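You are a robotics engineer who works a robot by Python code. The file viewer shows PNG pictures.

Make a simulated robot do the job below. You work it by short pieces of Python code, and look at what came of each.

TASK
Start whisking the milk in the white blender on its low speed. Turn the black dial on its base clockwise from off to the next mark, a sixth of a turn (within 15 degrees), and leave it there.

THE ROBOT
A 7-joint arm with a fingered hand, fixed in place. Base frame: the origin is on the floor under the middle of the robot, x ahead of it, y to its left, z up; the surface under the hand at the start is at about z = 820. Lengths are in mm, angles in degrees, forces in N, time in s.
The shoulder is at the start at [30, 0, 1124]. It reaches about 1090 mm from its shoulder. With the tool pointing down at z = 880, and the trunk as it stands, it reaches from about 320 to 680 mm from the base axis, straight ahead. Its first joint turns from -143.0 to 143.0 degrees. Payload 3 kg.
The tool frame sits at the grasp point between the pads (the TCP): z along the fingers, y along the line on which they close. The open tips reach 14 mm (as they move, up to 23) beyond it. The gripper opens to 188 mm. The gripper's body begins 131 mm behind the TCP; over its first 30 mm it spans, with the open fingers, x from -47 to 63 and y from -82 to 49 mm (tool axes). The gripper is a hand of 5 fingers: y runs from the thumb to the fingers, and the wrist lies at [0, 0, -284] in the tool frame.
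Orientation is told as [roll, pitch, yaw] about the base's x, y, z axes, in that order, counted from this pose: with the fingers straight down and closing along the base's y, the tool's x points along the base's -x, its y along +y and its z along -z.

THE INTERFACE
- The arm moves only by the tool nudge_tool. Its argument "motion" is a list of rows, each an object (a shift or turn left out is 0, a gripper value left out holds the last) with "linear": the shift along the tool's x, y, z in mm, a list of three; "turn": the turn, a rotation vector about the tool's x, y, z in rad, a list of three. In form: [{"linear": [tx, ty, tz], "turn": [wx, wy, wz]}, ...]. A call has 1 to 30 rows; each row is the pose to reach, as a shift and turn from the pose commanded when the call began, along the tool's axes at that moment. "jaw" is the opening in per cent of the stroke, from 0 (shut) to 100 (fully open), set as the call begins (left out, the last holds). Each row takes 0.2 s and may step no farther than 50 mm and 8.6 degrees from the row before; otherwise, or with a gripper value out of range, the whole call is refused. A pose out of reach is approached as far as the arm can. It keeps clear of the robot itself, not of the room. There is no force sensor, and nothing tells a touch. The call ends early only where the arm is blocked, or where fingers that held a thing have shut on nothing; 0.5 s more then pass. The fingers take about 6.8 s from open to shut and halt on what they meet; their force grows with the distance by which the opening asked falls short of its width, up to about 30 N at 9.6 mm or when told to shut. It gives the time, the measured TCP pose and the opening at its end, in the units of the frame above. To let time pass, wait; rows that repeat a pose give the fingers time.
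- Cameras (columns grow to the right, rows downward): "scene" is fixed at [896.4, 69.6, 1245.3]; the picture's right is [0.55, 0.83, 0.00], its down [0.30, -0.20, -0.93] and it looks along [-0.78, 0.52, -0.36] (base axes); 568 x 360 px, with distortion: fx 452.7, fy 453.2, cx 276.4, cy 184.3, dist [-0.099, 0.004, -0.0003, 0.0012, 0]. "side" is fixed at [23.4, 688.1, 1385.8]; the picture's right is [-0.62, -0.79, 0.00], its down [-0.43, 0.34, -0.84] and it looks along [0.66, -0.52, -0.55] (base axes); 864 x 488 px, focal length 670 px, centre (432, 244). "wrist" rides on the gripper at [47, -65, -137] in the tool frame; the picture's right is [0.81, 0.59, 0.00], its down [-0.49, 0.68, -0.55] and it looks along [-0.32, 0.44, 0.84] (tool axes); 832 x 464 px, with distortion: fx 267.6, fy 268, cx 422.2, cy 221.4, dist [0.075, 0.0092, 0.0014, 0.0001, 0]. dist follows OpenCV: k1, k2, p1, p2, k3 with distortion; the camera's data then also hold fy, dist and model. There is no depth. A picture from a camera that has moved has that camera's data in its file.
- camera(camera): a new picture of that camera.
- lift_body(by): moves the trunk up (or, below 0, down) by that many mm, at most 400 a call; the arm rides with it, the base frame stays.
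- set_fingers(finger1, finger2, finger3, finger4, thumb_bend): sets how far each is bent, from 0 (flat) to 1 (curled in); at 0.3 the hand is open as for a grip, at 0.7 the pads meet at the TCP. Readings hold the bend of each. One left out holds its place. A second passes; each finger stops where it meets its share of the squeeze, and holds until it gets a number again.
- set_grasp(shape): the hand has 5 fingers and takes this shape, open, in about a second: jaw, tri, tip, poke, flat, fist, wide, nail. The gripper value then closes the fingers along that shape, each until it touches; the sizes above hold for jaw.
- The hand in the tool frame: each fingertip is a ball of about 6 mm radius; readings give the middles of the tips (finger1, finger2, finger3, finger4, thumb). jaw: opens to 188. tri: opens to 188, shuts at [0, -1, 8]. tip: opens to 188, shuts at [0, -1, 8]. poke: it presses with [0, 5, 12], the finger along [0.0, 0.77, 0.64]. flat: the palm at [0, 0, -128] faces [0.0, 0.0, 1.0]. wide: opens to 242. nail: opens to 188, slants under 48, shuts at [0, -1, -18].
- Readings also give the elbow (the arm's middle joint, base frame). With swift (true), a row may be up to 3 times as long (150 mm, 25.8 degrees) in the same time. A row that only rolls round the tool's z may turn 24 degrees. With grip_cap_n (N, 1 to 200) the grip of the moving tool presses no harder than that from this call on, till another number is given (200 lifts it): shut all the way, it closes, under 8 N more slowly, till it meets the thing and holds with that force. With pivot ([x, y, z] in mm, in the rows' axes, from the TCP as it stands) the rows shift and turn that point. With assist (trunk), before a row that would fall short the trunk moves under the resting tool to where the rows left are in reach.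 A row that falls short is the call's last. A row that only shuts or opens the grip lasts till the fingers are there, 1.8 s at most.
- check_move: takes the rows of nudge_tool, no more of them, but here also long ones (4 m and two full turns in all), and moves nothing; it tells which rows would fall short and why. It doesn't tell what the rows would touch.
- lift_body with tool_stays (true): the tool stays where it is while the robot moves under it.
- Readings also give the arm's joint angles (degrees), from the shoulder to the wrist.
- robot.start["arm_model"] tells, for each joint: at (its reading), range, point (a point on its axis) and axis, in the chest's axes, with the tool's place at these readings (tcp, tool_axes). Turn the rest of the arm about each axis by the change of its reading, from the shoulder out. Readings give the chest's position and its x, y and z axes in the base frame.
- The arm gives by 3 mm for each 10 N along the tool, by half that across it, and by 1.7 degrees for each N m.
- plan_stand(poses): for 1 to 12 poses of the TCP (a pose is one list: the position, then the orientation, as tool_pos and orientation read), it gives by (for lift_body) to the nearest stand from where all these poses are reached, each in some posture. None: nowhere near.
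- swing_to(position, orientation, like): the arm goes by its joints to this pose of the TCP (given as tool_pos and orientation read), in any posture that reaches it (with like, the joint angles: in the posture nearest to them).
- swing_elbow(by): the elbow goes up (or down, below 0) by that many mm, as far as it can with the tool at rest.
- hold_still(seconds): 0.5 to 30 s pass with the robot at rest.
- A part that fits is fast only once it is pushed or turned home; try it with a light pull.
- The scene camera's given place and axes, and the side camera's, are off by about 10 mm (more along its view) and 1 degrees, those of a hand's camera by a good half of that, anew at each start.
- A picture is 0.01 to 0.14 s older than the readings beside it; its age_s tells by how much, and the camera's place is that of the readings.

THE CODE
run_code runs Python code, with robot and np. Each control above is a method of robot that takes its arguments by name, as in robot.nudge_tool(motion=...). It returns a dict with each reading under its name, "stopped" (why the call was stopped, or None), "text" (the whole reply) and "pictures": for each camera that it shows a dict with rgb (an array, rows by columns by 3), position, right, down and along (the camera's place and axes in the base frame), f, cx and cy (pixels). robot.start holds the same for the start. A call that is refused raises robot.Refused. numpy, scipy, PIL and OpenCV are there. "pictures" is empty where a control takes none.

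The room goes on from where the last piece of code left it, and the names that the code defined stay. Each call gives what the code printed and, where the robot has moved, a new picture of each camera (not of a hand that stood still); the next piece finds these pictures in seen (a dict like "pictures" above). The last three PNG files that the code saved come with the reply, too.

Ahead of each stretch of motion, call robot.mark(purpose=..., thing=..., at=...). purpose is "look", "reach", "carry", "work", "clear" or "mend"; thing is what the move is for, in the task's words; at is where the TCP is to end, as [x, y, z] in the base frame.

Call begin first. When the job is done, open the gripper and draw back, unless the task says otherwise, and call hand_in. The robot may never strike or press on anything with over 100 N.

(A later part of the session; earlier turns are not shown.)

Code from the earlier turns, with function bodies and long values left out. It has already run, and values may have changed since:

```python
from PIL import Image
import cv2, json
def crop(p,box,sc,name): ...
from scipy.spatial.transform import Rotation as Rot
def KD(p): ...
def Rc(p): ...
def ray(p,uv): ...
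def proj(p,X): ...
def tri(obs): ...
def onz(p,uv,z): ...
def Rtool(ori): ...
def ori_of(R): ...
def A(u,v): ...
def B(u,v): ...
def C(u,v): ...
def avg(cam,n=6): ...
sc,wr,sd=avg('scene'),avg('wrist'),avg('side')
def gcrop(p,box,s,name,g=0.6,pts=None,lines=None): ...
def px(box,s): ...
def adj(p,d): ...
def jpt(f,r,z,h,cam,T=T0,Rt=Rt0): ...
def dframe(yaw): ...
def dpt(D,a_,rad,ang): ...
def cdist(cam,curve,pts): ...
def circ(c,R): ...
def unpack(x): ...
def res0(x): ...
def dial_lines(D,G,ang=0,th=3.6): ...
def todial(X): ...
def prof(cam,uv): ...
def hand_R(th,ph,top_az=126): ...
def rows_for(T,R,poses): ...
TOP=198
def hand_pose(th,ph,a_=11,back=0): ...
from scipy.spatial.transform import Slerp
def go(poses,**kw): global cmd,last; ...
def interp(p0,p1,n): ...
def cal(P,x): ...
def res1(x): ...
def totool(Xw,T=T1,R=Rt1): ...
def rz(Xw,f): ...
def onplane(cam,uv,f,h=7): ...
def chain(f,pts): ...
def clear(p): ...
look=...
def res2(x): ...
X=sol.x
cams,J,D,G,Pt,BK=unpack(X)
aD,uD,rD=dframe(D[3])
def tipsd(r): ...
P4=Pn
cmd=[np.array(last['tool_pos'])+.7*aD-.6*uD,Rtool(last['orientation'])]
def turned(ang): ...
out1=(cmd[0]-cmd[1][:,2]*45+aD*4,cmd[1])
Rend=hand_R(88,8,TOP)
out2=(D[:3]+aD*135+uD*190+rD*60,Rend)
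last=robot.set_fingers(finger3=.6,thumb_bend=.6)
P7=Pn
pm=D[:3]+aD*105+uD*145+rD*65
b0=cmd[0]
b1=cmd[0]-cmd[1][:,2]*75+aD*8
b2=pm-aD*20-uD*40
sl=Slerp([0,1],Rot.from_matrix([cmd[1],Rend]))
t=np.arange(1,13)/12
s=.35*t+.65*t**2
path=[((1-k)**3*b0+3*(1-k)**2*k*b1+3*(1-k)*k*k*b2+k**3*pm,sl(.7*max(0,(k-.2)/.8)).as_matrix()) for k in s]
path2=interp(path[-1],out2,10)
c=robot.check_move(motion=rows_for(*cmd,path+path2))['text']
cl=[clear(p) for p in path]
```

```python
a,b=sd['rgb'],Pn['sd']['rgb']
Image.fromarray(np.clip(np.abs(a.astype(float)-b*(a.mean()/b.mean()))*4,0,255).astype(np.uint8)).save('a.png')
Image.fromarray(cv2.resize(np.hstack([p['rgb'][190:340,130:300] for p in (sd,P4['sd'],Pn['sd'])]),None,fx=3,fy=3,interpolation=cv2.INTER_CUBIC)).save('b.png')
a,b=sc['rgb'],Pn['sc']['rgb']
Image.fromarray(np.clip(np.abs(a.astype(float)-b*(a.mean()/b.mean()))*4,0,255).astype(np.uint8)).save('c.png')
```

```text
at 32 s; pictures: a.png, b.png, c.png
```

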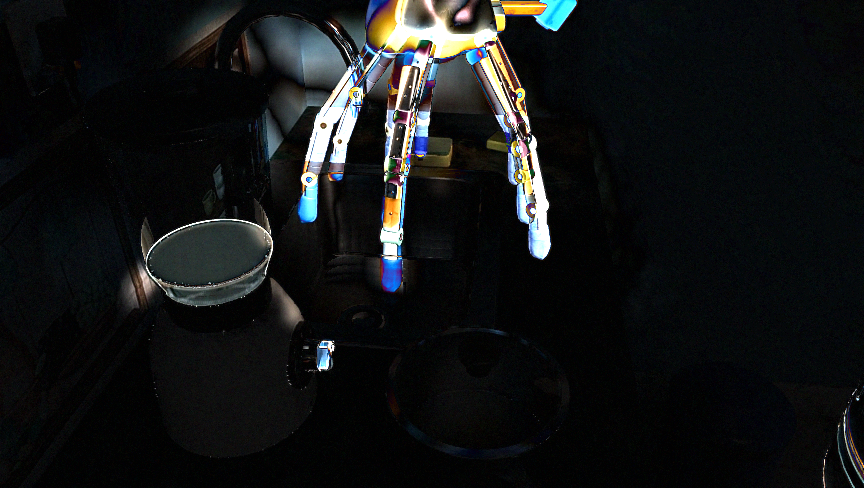

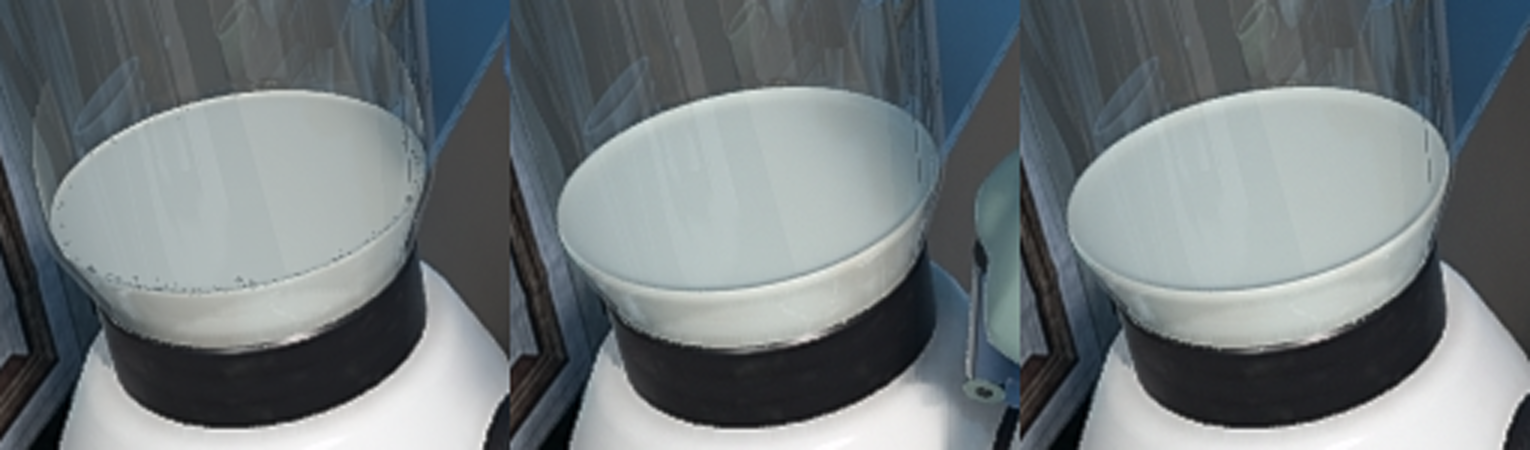

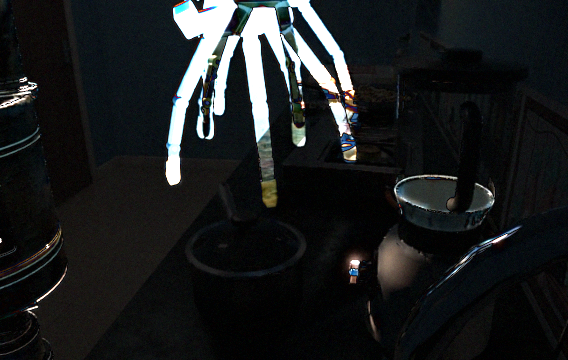

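Request:
hand_in()

```text
Handed in.
```

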